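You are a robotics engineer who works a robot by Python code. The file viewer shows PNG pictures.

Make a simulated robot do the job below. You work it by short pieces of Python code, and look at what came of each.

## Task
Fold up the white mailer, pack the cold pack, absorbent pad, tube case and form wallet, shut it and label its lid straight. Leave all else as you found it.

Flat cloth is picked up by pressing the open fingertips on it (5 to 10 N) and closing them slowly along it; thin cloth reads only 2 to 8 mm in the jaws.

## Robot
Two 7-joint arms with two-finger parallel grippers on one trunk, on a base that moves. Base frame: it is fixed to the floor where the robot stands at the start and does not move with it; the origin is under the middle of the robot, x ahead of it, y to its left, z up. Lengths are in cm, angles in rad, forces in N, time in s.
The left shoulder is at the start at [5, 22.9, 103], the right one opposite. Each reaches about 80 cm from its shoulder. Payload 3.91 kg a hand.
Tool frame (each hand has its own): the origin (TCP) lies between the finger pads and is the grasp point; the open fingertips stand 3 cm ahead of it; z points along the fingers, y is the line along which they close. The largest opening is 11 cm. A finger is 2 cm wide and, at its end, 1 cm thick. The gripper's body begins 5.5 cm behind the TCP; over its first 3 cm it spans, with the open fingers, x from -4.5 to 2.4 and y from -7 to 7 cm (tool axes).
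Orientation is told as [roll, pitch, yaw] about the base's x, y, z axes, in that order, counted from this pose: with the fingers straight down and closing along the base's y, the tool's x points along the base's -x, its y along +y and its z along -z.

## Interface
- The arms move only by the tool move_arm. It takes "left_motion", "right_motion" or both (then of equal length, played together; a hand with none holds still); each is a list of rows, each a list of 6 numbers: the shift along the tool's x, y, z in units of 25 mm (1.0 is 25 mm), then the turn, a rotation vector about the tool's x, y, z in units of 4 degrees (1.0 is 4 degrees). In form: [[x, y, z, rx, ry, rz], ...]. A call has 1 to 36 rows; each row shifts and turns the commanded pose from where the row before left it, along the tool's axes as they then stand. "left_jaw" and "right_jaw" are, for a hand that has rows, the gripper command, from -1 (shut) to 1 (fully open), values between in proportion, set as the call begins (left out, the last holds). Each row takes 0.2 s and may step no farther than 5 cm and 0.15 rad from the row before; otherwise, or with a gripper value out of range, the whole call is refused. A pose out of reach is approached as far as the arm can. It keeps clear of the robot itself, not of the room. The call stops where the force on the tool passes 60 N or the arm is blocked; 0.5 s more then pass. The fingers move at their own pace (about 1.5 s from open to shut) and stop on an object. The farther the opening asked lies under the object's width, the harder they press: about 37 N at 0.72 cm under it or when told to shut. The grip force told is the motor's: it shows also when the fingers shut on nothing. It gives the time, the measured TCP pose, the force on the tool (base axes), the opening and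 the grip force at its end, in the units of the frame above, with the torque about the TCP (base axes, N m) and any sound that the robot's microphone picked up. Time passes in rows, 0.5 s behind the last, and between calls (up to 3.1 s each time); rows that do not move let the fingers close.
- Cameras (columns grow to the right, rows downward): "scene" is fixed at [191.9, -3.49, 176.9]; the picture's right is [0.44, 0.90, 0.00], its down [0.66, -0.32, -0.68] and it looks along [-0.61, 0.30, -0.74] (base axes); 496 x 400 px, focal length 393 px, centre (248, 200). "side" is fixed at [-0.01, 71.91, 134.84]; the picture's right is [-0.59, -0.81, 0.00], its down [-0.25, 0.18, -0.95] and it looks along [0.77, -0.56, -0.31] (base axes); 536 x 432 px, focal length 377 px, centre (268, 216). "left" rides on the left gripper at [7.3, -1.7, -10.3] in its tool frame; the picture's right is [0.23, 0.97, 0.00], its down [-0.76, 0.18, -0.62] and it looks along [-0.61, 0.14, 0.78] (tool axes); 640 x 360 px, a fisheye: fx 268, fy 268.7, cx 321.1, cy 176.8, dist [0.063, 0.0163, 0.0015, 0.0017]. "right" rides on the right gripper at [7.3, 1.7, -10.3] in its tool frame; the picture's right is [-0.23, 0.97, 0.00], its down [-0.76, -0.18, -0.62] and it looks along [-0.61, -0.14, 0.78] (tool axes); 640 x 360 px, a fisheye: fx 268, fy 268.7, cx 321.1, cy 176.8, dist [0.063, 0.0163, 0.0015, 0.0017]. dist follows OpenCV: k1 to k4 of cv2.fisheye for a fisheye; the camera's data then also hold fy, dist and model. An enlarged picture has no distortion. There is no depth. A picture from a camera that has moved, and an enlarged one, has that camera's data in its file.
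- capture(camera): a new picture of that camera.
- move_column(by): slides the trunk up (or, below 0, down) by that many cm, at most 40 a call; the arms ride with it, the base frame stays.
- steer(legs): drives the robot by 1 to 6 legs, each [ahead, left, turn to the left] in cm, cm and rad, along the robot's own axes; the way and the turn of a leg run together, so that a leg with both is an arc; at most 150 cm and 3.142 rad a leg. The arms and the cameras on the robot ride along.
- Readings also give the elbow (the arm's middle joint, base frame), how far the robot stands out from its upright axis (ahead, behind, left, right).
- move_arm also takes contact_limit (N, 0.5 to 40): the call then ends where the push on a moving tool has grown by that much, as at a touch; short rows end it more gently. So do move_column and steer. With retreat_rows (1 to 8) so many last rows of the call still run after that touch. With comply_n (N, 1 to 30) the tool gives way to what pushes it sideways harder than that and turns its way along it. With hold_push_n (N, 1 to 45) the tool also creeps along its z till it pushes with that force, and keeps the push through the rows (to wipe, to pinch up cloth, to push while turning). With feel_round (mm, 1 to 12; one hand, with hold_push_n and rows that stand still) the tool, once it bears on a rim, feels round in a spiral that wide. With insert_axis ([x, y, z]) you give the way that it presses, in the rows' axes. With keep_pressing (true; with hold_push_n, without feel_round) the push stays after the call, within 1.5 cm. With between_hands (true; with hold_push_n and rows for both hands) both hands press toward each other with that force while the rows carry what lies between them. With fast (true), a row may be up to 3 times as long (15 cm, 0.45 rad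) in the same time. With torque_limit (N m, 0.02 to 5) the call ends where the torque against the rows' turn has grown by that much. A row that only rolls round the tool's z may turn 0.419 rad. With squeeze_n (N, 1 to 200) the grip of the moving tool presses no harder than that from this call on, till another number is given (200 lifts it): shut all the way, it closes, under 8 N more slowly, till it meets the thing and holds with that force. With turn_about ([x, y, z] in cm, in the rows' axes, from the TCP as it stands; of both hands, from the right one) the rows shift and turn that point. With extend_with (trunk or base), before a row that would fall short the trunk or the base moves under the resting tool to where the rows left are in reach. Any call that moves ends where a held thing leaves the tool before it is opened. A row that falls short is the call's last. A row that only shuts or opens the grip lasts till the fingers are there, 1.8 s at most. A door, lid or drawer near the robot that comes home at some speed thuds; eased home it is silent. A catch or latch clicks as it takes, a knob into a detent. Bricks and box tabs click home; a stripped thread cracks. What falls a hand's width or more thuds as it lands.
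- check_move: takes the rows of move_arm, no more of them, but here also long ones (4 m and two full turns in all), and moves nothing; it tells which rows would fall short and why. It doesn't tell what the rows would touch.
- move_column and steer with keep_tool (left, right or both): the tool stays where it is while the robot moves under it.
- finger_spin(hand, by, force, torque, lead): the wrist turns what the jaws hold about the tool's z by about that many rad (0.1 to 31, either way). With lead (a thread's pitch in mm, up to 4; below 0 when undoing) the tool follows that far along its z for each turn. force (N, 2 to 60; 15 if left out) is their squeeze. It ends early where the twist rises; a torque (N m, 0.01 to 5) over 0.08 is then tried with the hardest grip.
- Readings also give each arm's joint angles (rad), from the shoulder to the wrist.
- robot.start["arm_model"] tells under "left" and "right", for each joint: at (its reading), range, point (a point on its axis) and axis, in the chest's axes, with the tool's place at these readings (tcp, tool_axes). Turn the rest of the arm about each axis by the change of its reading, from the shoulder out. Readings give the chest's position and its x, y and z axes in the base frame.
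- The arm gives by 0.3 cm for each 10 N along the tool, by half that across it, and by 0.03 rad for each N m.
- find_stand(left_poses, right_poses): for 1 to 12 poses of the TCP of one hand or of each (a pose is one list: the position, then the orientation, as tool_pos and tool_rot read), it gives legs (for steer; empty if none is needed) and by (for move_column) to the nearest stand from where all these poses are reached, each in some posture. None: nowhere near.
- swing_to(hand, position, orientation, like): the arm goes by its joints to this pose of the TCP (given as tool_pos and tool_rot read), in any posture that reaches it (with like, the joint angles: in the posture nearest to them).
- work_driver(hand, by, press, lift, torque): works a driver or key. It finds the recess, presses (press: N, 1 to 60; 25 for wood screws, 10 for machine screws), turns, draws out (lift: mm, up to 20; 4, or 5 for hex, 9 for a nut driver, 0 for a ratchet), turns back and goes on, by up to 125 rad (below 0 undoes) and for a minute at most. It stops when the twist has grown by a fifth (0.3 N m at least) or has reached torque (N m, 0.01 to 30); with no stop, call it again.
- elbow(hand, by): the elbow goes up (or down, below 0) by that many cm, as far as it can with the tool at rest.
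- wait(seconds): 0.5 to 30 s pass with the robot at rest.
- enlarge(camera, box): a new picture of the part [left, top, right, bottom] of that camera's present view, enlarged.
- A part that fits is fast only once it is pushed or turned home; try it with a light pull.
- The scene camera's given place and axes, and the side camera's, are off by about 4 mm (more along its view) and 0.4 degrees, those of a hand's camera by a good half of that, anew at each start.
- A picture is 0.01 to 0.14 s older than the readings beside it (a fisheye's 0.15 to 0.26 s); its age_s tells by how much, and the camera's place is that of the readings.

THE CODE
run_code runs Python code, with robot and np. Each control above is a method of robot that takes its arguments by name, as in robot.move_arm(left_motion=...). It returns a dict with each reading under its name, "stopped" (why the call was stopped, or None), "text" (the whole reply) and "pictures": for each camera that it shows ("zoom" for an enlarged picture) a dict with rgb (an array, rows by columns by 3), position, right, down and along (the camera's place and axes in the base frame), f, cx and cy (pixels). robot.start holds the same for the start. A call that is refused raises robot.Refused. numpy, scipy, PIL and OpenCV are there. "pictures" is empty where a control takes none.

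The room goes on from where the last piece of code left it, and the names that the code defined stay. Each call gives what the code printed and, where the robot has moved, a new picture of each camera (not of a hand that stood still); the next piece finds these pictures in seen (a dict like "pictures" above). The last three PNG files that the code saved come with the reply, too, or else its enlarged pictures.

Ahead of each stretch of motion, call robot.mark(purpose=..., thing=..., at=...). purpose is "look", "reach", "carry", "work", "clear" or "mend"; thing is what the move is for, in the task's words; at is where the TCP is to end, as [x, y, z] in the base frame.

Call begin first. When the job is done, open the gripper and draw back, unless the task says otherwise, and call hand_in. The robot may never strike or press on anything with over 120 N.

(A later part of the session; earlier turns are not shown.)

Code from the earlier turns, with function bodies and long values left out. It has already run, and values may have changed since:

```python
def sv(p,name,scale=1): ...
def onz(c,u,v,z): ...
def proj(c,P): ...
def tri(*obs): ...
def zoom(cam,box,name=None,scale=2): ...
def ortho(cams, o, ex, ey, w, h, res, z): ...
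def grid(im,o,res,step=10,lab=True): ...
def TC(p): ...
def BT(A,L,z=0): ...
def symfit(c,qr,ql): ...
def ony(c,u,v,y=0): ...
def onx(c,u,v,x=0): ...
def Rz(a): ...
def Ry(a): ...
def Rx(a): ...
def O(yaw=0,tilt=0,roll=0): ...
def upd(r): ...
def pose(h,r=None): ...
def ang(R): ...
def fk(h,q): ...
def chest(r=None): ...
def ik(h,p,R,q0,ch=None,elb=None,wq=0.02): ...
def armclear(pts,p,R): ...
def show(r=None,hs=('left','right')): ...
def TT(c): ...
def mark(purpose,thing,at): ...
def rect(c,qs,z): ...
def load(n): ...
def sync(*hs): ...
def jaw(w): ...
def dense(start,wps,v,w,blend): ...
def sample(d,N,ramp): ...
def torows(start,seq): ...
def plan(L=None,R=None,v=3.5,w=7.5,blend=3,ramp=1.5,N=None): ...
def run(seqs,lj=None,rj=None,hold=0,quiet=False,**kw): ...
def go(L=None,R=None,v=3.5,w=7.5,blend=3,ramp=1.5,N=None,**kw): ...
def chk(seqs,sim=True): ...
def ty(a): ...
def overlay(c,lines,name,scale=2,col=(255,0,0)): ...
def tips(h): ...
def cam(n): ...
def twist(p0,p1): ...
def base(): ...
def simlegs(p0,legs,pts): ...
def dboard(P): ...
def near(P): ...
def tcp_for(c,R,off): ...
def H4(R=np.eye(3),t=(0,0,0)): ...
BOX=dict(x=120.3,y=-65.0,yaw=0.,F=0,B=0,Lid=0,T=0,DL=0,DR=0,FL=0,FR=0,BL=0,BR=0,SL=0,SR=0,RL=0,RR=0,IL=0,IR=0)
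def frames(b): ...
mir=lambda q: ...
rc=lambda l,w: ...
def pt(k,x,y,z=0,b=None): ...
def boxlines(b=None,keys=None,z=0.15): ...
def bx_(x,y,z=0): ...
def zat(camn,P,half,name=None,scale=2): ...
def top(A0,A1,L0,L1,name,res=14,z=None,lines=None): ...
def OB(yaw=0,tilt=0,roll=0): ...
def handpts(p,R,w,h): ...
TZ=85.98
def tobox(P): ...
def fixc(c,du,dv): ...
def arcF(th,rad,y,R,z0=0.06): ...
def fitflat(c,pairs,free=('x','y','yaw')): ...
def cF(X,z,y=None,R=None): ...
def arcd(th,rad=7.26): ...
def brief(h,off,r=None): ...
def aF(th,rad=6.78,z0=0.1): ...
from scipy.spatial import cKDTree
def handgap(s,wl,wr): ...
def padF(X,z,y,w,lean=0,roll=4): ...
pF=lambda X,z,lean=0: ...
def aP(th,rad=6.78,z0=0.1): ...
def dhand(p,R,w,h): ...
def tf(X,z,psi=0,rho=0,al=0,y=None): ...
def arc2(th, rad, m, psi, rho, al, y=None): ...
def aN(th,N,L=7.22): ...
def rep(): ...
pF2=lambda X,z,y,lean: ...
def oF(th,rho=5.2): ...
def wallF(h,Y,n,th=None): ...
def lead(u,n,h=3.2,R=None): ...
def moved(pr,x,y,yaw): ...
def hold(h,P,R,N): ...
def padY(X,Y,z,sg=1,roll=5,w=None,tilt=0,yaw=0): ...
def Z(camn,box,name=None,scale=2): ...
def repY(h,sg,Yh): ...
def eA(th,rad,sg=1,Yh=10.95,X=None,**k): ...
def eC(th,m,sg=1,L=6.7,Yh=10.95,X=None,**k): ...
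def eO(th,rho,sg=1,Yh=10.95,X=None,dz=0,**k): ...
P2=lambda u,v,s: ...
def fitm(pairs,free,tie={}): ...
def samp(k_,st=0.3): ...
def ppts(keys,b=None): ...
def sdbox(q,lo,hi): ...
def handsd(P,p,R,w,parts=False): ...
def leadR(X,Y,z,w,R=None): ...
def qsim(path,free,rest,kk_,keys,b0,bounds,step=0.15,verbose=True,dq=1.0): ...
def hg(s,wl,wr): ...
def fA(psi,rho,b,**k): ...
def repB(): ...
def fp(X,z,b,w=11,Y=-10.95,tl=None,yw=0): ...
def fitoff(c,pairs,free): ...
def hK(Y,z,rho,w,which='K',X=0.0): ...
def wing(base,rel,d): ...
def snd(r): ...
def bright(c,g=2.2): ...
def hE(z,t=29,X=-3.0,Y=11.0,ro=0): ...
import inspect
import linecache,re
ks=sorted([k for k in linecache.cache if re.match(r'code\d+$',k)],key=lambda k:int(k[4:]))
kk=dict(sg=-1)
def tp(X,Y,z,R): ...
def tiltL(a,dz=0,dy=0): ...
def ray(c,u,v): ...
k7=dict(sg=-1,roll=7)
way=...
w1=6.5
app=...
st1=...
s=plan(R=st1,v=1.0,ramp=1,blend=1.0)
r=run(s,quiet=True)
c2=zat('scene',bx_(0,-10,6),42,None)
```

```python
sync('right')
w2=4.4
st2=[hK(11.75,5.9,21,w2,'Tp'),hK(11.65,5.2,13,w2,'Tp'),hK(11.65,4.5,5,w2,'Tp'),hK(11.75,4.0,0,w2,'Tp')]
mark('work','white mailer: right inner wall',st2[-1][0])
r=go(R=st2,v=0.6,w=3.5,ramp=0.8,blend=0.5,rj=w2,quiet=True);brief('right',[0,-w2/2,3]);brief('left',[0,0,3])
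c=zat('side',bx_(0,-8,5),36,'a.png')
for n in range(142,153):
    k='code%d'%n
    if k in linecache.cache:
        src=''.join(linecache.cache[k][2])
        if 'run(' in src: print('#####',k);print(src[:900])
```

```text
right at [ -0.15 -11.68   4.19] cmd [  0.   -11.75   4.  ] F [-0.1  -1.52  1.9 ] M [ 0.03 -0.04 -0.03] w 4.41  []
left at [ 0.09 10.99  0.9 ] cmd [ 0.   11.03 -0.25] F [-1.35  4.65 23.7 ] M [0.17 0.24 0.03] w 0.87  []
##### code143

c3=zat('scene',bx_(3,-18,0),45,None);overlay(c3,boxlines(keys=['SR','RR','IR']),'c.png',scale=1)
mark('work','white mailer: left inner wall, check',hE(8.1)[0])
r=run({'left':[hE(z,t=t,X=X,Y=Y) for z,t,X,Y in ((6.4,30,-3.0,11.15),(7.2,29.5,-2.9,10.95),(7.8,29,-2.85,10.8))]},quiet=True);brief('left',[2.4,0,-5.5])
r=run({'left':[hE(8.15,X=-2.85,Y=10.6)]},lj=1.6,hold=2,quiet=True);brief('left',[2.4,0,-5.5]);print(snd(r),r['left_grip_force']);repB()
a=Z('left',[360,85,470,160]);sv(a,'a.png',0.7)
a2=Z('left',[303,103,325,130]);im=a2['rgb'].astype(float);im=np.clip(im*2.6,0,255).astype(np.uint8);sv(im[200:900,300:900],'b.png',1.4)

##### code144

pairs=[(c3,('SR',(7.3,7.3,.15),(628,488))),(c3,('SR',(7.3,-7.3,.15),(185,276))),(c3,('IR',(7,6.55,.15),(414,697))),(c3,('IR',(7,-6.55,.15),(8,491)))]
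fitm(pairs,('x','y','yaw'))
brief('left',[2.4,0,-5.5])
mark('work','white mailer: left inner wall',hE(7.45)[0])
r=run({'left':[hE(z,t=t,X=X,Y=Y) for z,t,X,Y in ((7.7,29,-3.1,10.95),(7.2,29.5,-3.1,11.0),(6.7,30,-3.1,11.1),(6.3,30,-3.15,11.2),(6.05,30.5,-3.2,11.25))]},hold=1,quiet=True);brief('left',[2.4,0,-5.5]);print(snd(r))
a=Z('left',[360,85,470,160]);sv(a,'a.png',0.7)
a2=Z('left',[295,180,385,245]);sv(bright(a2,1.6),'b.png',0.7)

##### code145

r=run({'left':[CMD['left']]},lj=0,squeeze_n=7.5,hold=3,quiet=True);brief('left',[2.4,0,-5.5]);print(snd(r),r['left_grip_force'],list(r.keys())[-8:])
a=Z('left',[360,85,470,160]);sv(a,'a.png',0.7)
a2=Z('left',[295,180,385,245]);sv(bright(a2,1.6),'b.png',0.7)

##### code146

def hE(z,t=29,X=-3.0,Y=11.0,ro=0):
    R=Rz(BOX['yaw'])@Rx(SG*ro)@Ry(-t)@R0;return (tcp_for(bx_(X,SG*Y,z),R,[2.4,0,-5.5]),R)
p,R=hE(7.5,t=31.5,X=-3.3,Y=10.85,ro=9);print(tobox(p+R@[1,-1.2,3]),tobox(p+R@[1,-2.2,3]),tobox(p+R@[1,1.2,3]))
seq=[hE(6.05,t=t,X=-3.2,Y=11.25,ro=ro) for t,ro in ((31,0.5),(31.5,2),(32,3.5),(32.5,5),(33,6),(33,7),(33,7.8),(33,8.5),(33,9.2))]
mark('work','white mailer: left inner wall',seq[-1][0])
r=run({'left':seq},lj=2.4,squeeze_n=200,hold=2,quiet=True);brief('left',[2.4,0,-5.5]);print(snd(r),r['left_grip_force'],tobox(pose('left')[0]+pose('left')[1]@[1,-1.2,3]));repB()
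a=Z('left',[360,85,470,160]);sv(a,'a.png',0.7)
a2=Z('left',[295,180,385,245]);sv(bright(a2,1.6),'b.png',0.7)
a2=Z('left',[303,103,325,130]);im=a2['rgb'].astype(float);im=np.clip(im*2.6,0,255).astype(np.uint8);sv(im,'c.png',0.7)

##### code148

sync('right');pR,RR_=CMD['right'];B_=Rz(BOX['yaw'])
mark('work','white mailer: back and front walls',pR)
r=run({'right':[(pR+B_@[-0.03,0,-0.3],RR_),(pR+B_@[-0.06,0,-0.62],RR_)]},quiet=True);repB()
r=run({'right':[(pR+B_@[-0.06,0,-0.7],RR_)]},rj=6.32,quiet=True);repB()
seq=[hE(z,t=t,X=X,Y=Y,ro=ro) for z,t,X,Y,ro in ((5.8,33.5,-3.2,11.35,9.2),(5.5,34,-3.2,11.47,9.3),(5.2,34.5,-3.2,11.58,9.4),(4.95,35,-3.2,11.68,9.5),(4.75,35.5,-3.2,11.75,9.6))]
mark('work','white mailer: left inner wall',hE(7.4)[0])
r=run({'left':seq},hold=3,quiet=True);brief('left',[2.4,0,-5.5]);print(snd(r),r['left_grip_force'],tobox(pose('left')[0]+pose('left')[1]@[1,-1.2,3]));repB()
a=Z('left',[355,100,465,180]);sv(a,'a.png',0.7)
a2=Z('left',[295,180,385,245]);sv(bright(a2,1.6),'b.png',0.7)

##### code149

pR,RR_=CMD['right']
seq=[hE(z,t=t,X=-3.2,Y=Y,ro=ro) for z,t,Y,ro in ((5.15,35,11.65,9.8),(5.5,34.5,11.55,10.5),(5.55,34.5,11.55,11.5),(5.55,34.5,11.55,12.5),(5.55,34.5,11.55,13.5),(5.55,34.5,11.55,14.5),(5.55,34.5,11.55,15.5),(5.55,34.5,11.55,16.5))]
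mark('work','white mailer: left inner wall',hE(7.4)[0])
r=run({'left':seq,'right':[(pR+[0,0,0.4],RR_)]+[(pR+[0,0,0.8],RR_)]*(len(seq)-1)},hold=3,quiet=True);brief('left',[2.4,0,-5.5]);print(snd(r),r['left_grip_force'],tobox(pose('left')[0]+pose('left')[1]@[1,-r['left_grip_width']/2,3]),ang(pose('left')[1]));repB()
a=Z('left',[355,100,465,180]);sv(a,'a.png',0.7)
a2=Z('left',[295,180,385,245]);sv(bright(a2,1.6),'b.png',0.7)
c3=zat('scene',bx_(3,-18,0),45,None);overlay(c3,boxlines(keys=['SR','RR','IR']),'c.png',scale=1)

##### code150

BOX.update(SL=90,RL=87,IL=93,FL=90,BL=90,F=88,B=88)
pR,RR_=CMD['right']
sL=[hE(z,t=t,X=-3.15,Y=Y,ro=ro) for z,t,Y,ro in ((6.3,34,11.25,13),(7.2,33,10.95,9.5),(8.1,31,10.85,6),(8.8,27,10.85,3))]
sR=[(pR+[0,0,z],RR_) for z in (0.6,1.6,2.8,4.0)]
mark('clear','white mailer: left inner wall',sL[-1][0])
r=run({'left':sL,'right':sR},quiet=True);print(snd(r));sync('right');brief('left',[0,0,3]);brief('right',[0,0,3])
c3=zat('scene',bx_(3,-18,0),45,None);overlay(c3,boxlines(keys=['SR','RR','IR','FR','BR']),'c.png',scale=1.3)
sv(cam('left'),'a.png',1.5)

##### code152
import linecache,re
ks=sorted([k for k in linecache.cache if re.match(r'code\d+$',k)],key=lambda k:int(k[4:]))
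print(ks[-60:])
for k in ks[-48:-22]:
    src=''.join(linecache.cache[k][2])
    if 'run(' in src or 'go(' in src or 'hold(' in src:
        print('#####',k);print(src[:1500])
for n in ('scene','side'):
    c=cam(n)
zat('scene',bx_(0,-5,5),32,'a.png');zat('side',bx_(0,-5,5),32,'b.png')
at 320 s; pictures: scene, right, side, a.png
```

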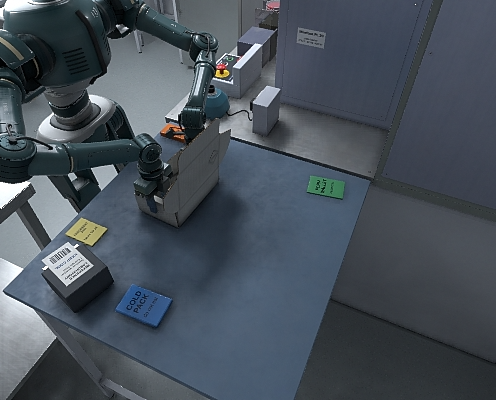

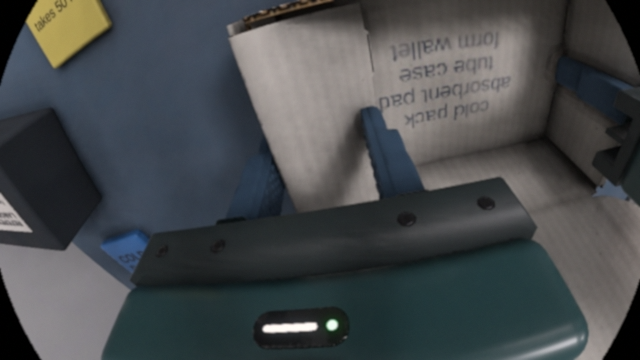

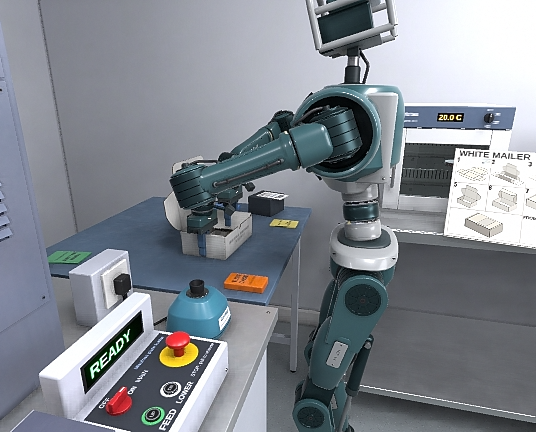

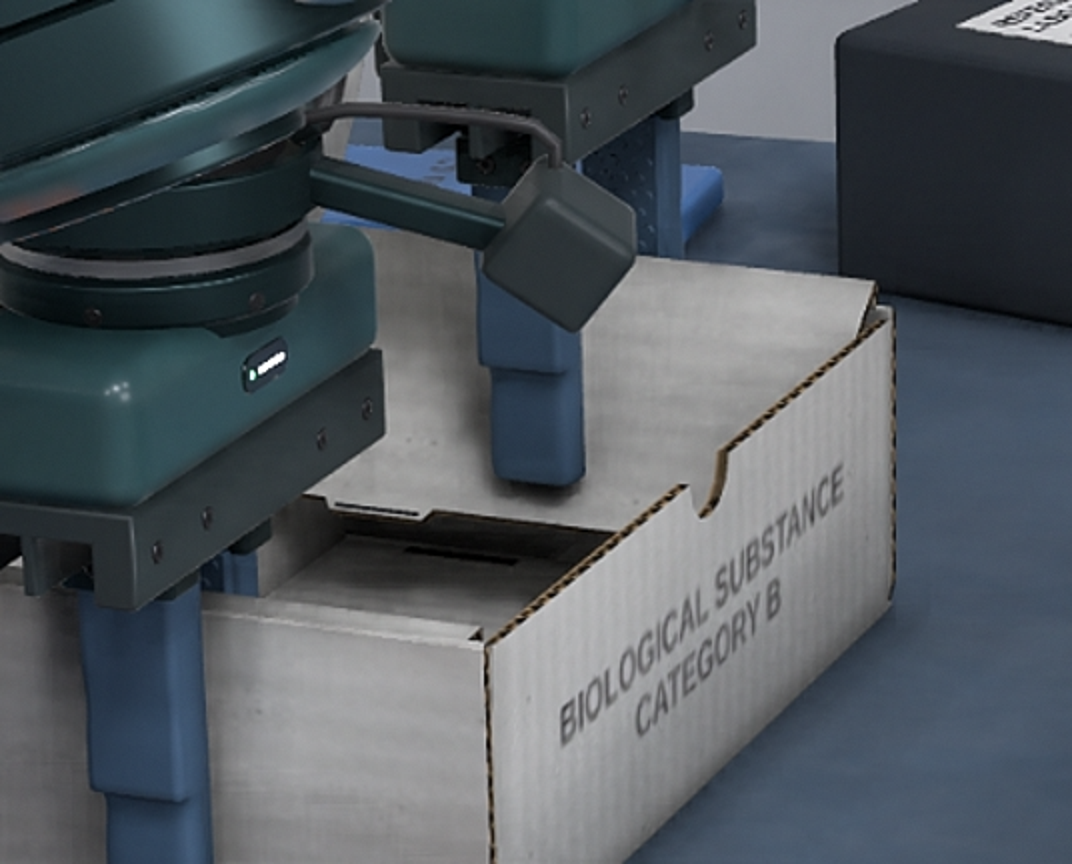

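```python
sync('right')
tr=[hK(10.45,3.6,0,1,'C'),hK(11.0,3.1,0,1,'C')]
s2=dense(tr[-1],[hE(8.9,t=24,X=-3.0,Y=10.95,ro=3),hE(8.55,t=33,X=-3.2,Y=10.9,ro=8)],1.0,5.5,0.5)
n=int(np.ceil(s2[1][-1]+1));s={'right':tr+sample(s2,n,1)};chk(s)
P=ppts(['F','Lid','DR','B','floor'])
print([round(float(cKDTree(P).query(dhand(p,R,2.4,'right'))[0].min()),1) for p,R in s['right']+[hE(7.6,34.5,-3.2,10.9,16.5)]],hg({'right':[hE(7.6,34.5,-3.2,10.9,16.5)]},1,2.4))
print([tobox(p+R@[1,1.2,3]).round(1) for p,R in s['right']]);print([tobox(p+R@[2.4,0,-5.5])[2].round(1) for p,R in s['right']])
mark('work','white mailer: right inner wall',s['right'][-1][0])
r=run(s,rj=2.4,quiet=True);brief('right',[2.4,0,-5.5]);print(snd(r),tobox(pose('right')[0]+pose('right')[1]@[1,1.2,3]));brief('left',[0,0,3])
c=zat('side',bx_(0,-9,4),30,'a.png');sv(cam('left'),'b.png',1.5)
```

```text
10 rows: every row is in reach
  right q [ 1.33  0.82 -1.99  2.06 -2.65  1.27 -1.49] err 0.00 elb [ 75.47 -89.53 120.34] minclr [93.5 94.2 94.5 95.5]
[3.1, 3.0, 2.8, 2.4, 2.1, 1.8, 1.6, 1.6, 1.7, 1.8, 0.9] [8.6]
[array([-1. , -9.2,  3.6]), array([-1. , -9.8,  3.1]), array([-0.7, -9.8,  2.9]), array([-0.2, -9.9,  2.6]), array([  0.4, -10. ,   2.3]), array([  0.9, -10. ,   2. ]), array([  1.5, -10.1,   1.8]), array([  2. , -10.3,   1.8]), array([  2.4, -10.5,   2. ]), array([  2.6, -10.6,   2.1])]
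[np.float64(12.1), np.float64(11.6), np.float64(11.4), np.float64(10.9), np.float64(10.3), np.float64(9.8), np.float64(9.2), np.float64(8.8), np.float64(8.6), np.float64(8.5)]
right at [ -3.45 -10.73   8.28] cmd [ -3.2  -10.9    8.55] F [-2.7   6.72 -0.8 ] M [0.14 0.07 0.07] w 2.52  []
[] [  2.33 -10.35   1.79]
left at [ 0.08 10.62  0.88] cmd [ 0.   11.03 -0.25] F [ 1.16 -3.53 22.7 ] M [-0.11  0.28  0.4 ] w 0.87  []
at 323 s; pictures: scene, right, side, a.png, b.png
```

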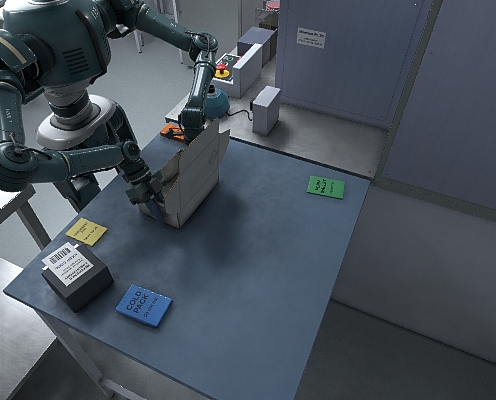

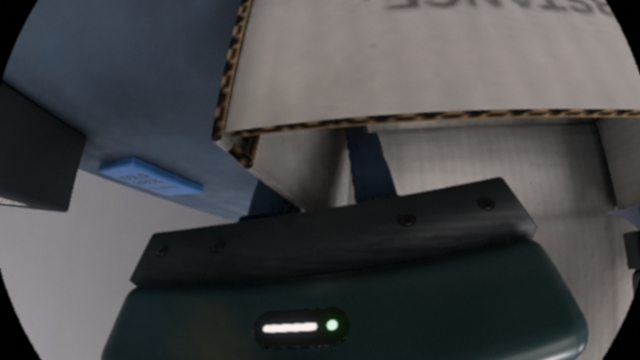

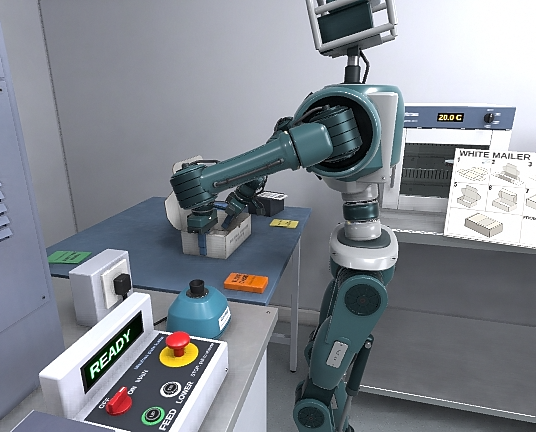

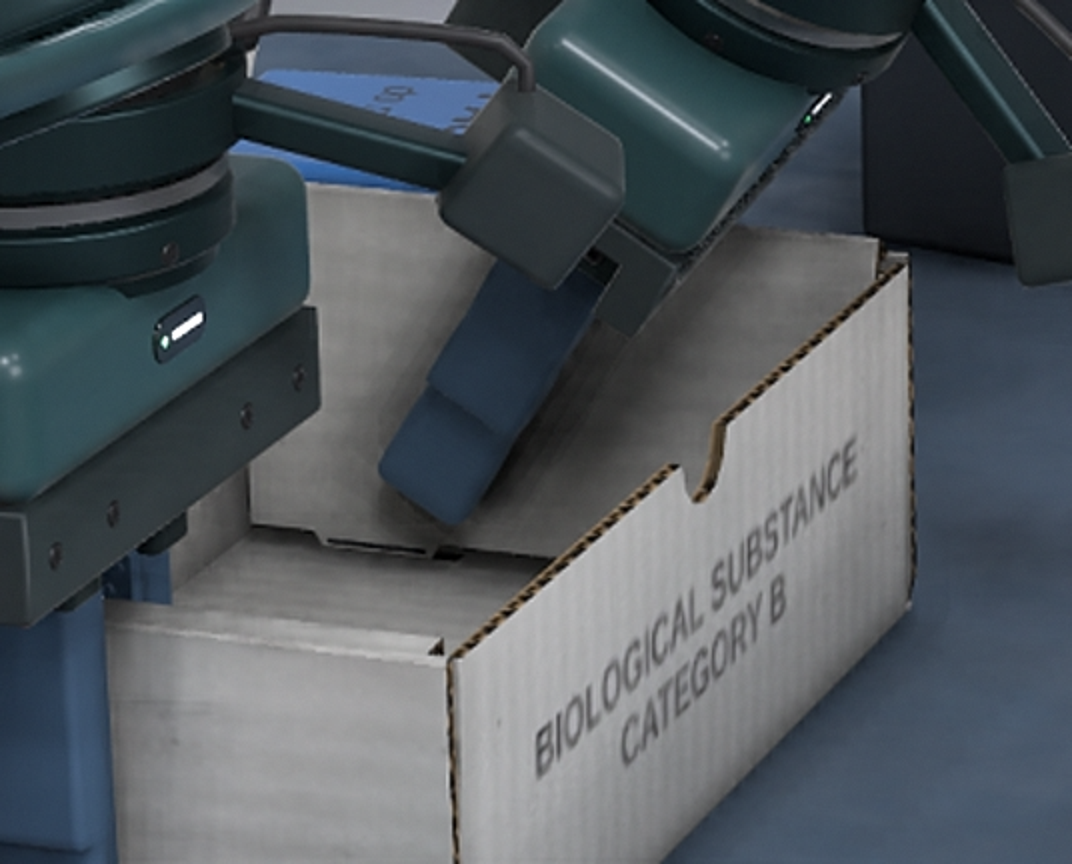

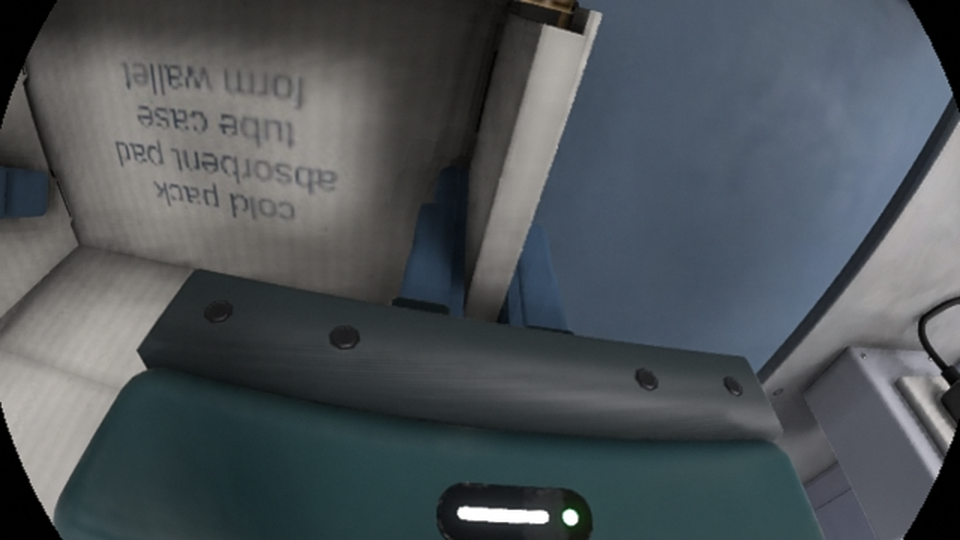

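```python
print(ang(pose('left')[1]),ang(pose('right')[1]))
c3=zat('scene',bx_(3,-6,4),40,None)
overlay(bright(c3,1.4),boxlines(dict(BOX,SR=90,RR=87,IR=93),keys=['SR','B','F'],z=-0.15),'a.png',scale=1.3)
a=Z('left',[0,40,75,180]);sv(bright(a,1.5),'b.png',0.9)
c=zat('side',bx_(3,-10.5,0.5),12,'c.png')
```

```text
[-2.95 -0.17 -0.23] [ 1.87 32.49 -9.17]
at 323 s; pictures: a.png, b.png, c.png
```

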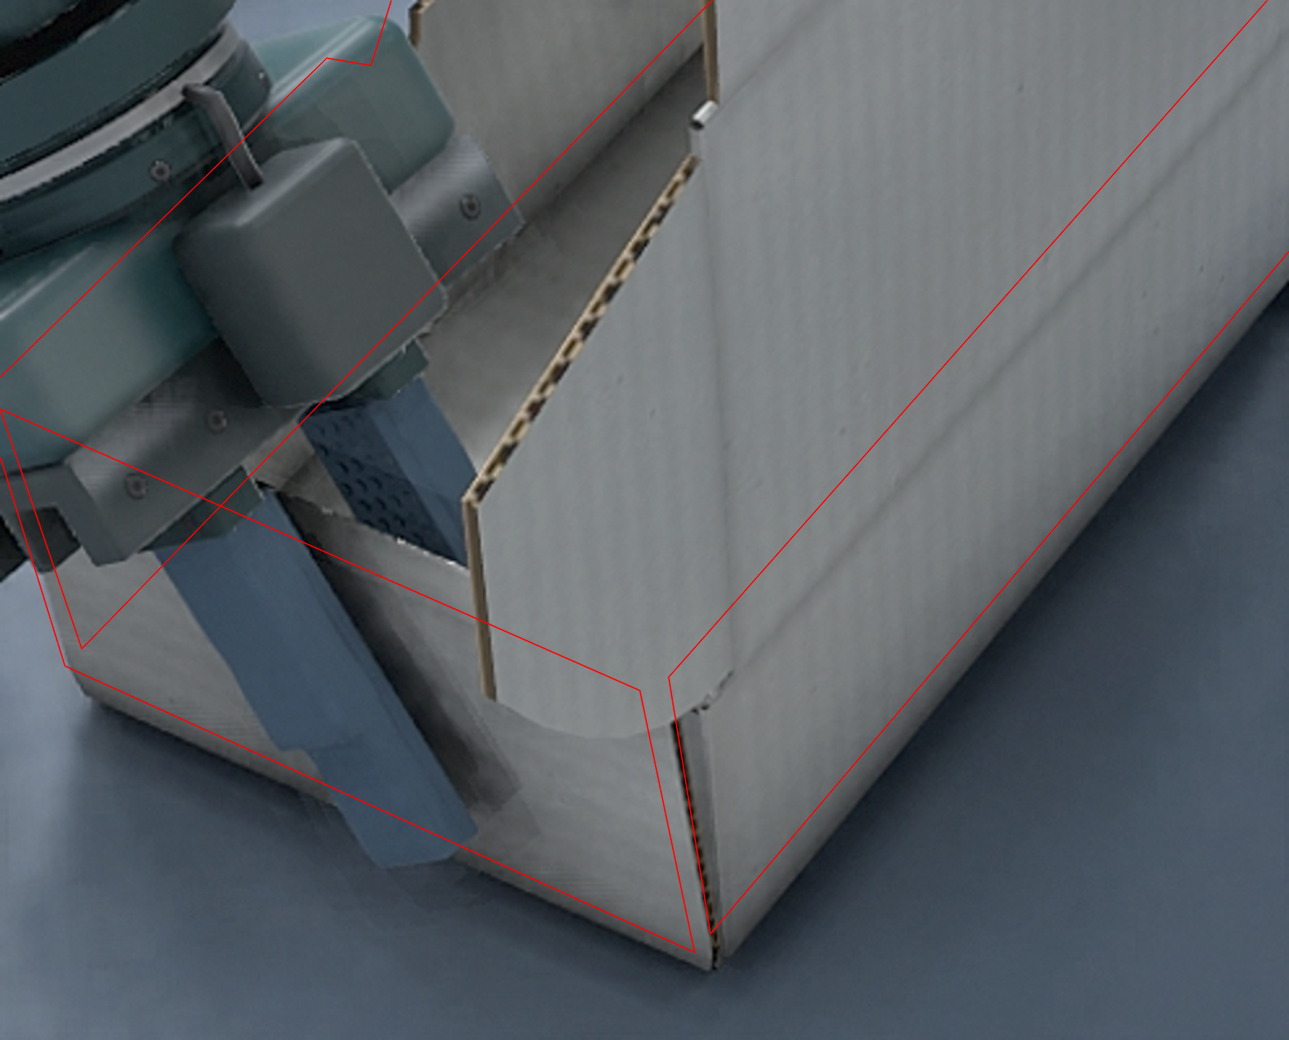

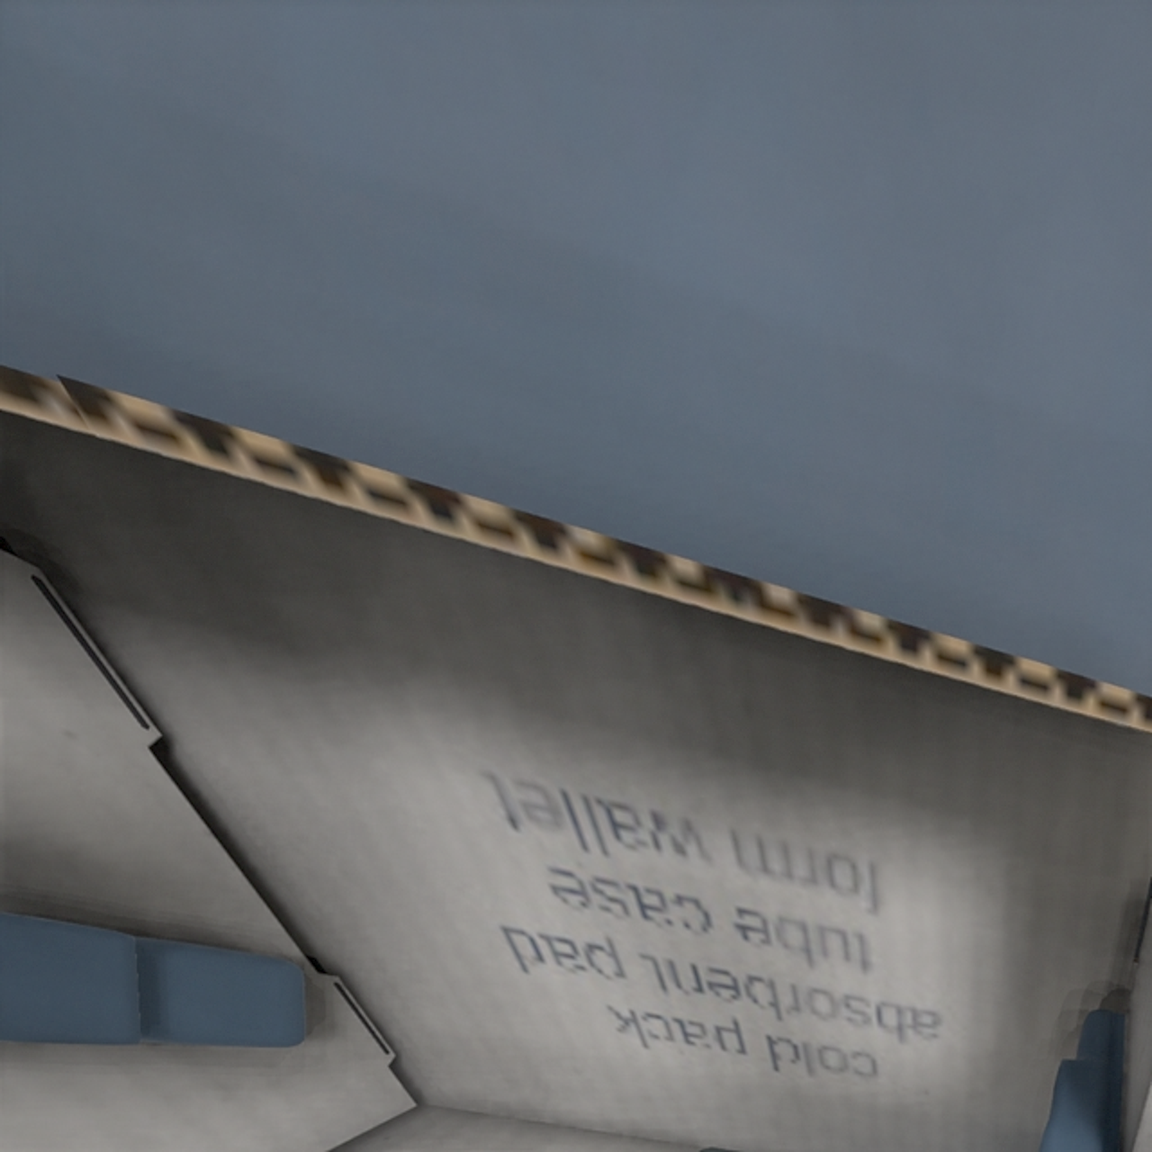

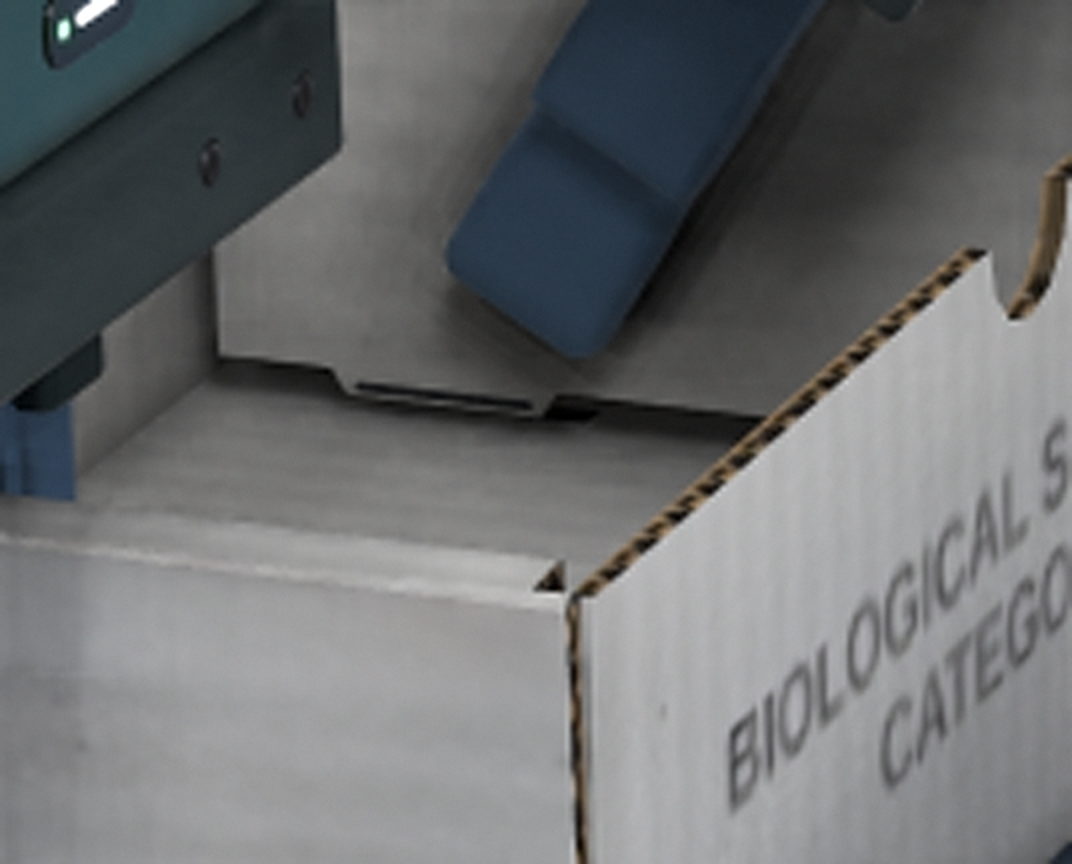

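```python
BOX.update(SR=90,RR=87,IR=93)
print(tobox(onz(c3,*P2(714,968,1.3),TZ+0.1)),tobox(onz(c3,*P2(88,697,1.3),TZ+0.1)))
c0=bx_(0.0,11.0,0);BOX['yaw']+=0.65;c1=bx_(0,11.0,0);d=c0-c1+Rz(BOX['yaw'])@[0,-0.38,0];BOX['x']+=d[0];BOX['y']+=d[1]
print(tobox(onz(c3,*P2(714,968,1.3),TZ+0.1)),tobox(onz(c3,*P2(88,697,1.3),TZ+0.1)));brief('right',[2.4,0,-5.5])
seq=[hE(z,t=t,X=-3.3,Y=Y,ro=ro) for z,t,Y,ro in ((8.25,33,10.65,9),(7.9,33.3,10.75,10),(7.5,33.6,10.87,11),(7.1,34,11.0,12),(6.75,34.3,11.1,13),(6.45,34.5,11.2,14))]
mark('work','white mailer: right inner wall',hE(7.5,34.5,-3.3,10.9,14)[0])
r=run({'right':seq},hold=1,quiet=True);brief('right',[2.4,0,-5.5]);print(snd(r),tobox(pose('right')[0]+pose('right')[1]@[1,r['right_grip_width']/2,3]));brief('left',[0,0,3])
a=Z('left',[0,60,75,180]);sv(bright(a,1.5),'b.png',0.8)
c=zat('side',bx_(3,-10.5,0.5),12,'c.png')
```

```text
[  7.81 -11.56   0.1 ] [ -6.43 -11.84   0.1 ]
[  7.55 -11.27   0.1 ] [ -6.69 -11.39   0.1 ]
right at [ -3.69 -10.31   8.28] cmd [ -3.45 -10.48   8.55] F [-2.62  6.75 -0.8 ] M [0.14 0.07 0.07] w 2.52  []
right at [ -3.41 -10.57   7.43] cmd [ -3.3  -11.2    6.45] F [-2.35 10.51 23.8 ] M [0.35 0.77 0.12] w 2.57  ['heard: click, click']
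['heard: click, click'] [  2.49 -10.61   1.02]
left at [ 0.08 10.99  0.88] cmd [ 0.   11.41 -0.25] F [ 4.25 -5.71 20.8 ] M [0.09 0.32 0.35] w 0.87  ['heard: click, click']
at 325 s; pictures: scene, right, side, b.png, c.png
```

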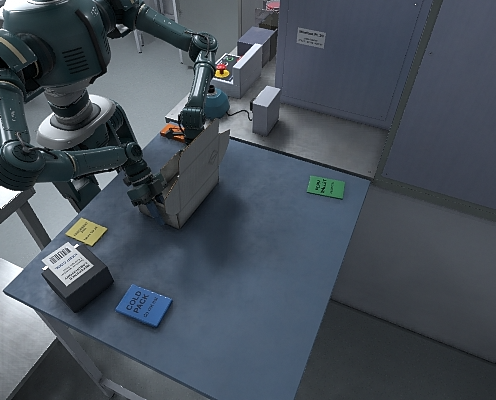

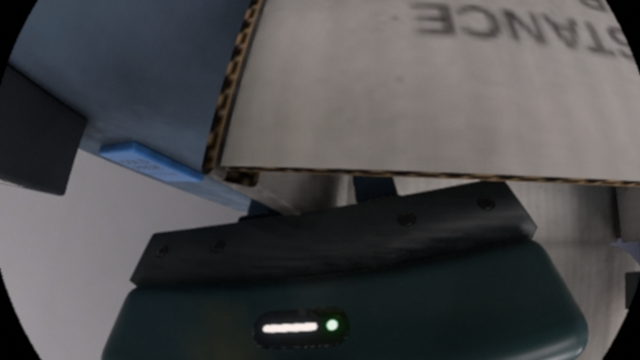

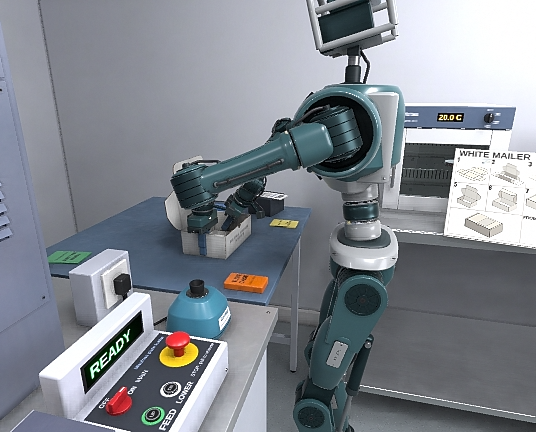

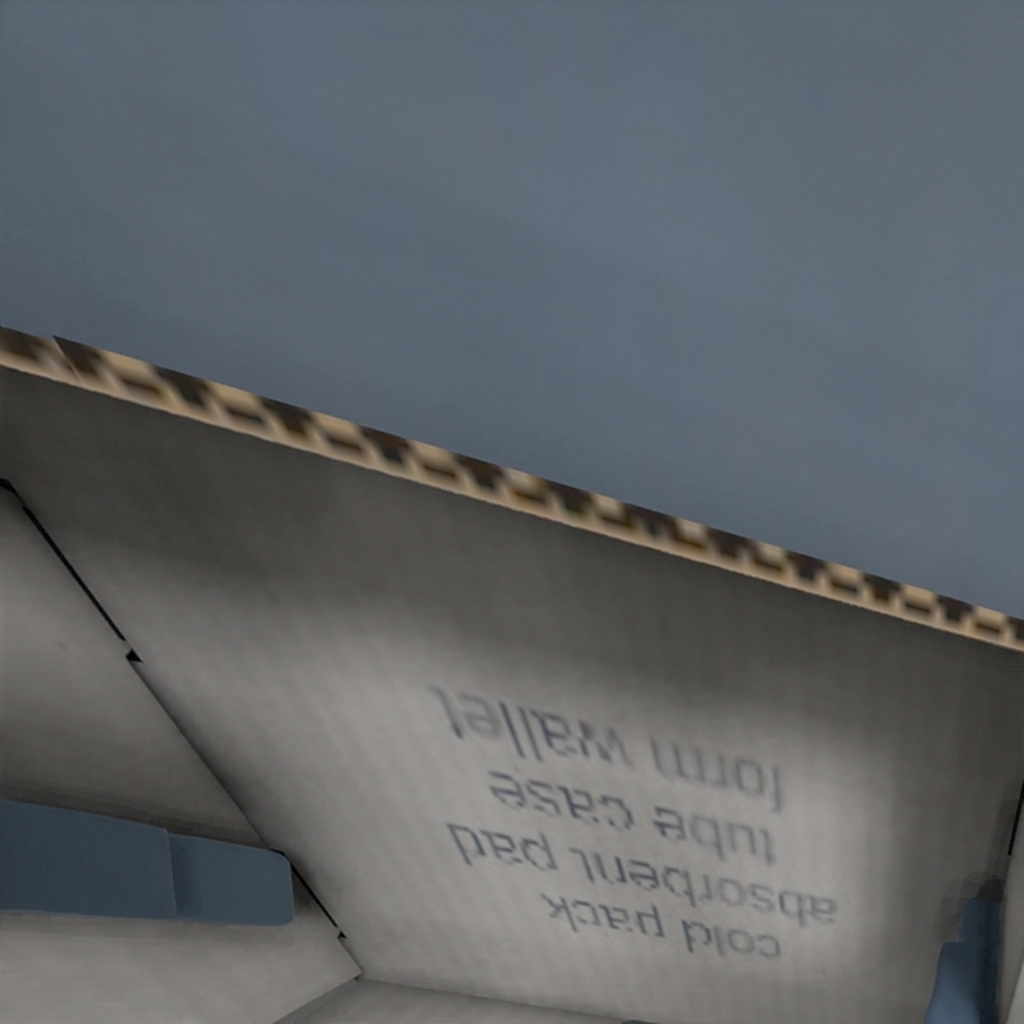

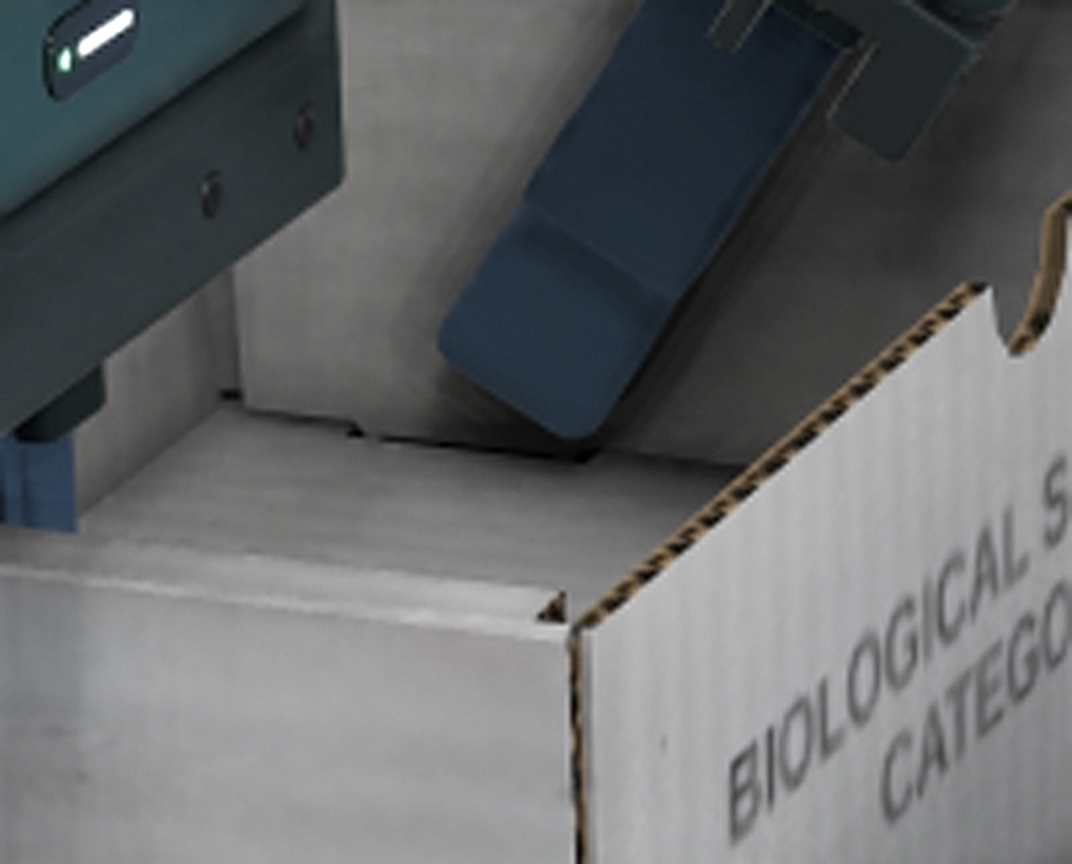

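```python
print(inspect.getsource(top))
cC=zat('scene',[103.3,-91.5,87],42,'a.png')
cP=zat('scene',[74.2,-79.5,86.5],36,'b.png')
cT=zat('side',[73.5,-29.3,87],40,'c.png')
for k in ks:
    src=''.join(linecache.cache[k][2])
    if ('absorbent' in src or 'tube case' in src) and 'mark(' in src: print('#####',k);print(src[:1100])
```

```text
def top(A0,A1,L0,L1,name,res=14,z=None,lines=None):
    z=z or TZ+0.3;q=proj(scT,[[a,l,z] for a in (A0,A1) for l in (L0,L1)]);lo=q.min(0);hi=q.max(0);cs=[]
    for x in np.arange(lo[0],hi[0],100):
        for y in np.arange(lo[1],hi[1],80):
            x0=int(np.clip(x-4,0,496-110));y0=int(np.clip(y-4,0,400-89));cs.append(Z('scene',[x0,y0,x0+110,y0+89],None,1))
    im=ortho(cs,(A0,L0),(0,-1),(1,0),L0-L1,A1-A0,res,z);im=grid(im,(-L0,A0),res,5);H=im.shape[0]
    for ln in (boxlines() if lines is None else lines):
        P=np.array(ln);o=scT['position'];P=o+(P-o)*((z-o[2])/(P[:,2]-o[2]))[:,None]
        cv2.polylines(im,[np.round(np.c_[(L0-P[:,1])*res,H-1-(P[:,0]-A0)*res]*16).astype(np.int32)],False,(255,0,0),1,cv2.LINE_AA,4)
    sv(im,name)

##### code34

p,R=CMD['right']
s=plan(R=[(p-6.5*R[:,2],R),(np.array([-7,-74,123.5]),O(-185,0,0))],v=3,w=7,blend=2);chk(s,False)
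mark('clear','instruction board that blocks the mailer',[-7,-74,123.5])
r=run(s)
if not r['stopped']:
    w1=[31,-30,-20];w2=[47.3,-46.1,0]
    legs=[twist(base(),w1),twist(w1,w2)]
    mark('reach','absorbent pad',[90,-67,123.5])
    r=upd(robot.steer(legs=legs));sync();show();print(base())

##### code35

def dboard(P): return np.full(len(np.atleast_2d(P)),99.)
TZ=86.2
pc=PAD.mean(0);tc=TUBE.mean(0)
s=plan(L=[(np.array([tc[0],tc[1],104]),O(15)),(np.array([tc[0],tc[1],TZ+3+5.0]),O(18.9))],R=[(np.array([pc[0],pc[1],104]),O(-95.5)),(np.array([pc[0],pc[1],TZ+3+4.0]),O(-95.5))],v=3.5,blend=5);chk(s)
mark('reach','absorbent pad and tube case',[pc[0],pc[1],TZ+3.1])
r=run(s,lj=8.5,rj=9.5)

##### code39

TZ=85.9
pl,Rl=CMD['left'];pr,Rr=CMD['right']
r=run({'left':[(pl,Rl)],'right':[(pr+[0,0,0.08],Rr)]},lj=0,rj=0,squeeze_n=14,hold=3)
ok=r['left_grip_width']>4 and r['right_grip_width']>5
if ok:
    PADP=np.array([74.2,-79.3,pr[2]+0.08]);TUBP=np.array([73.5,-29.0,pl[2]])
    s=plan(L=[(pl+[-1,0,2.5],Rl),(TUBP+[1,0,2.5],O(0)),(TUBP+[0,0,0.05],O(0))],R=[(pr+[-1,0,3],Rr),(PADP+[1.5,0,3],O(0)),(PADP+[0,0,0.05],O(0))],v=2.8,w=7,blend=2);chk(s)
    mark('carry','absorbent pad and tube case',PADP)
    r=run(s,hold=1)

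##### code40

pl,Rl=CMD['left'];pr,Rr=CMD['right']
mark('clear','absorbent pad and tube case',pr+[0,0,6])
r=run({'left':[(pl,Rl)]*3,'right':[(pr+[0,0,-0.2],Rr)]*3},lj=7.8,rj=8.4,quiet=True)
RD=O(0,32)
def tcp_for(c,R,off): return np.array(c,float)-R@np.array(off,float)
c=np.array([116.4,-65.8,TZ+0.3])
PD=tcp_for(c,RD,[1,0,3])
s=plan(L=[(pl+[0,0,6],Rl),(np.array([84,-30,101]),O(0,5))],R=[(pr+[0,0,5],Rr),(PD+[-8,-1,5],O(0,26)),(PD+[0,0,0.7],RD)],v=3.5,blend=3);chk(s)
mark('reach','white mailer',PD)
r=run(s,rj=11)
at 325 s; pictures: a.png, b.png, c.png
```

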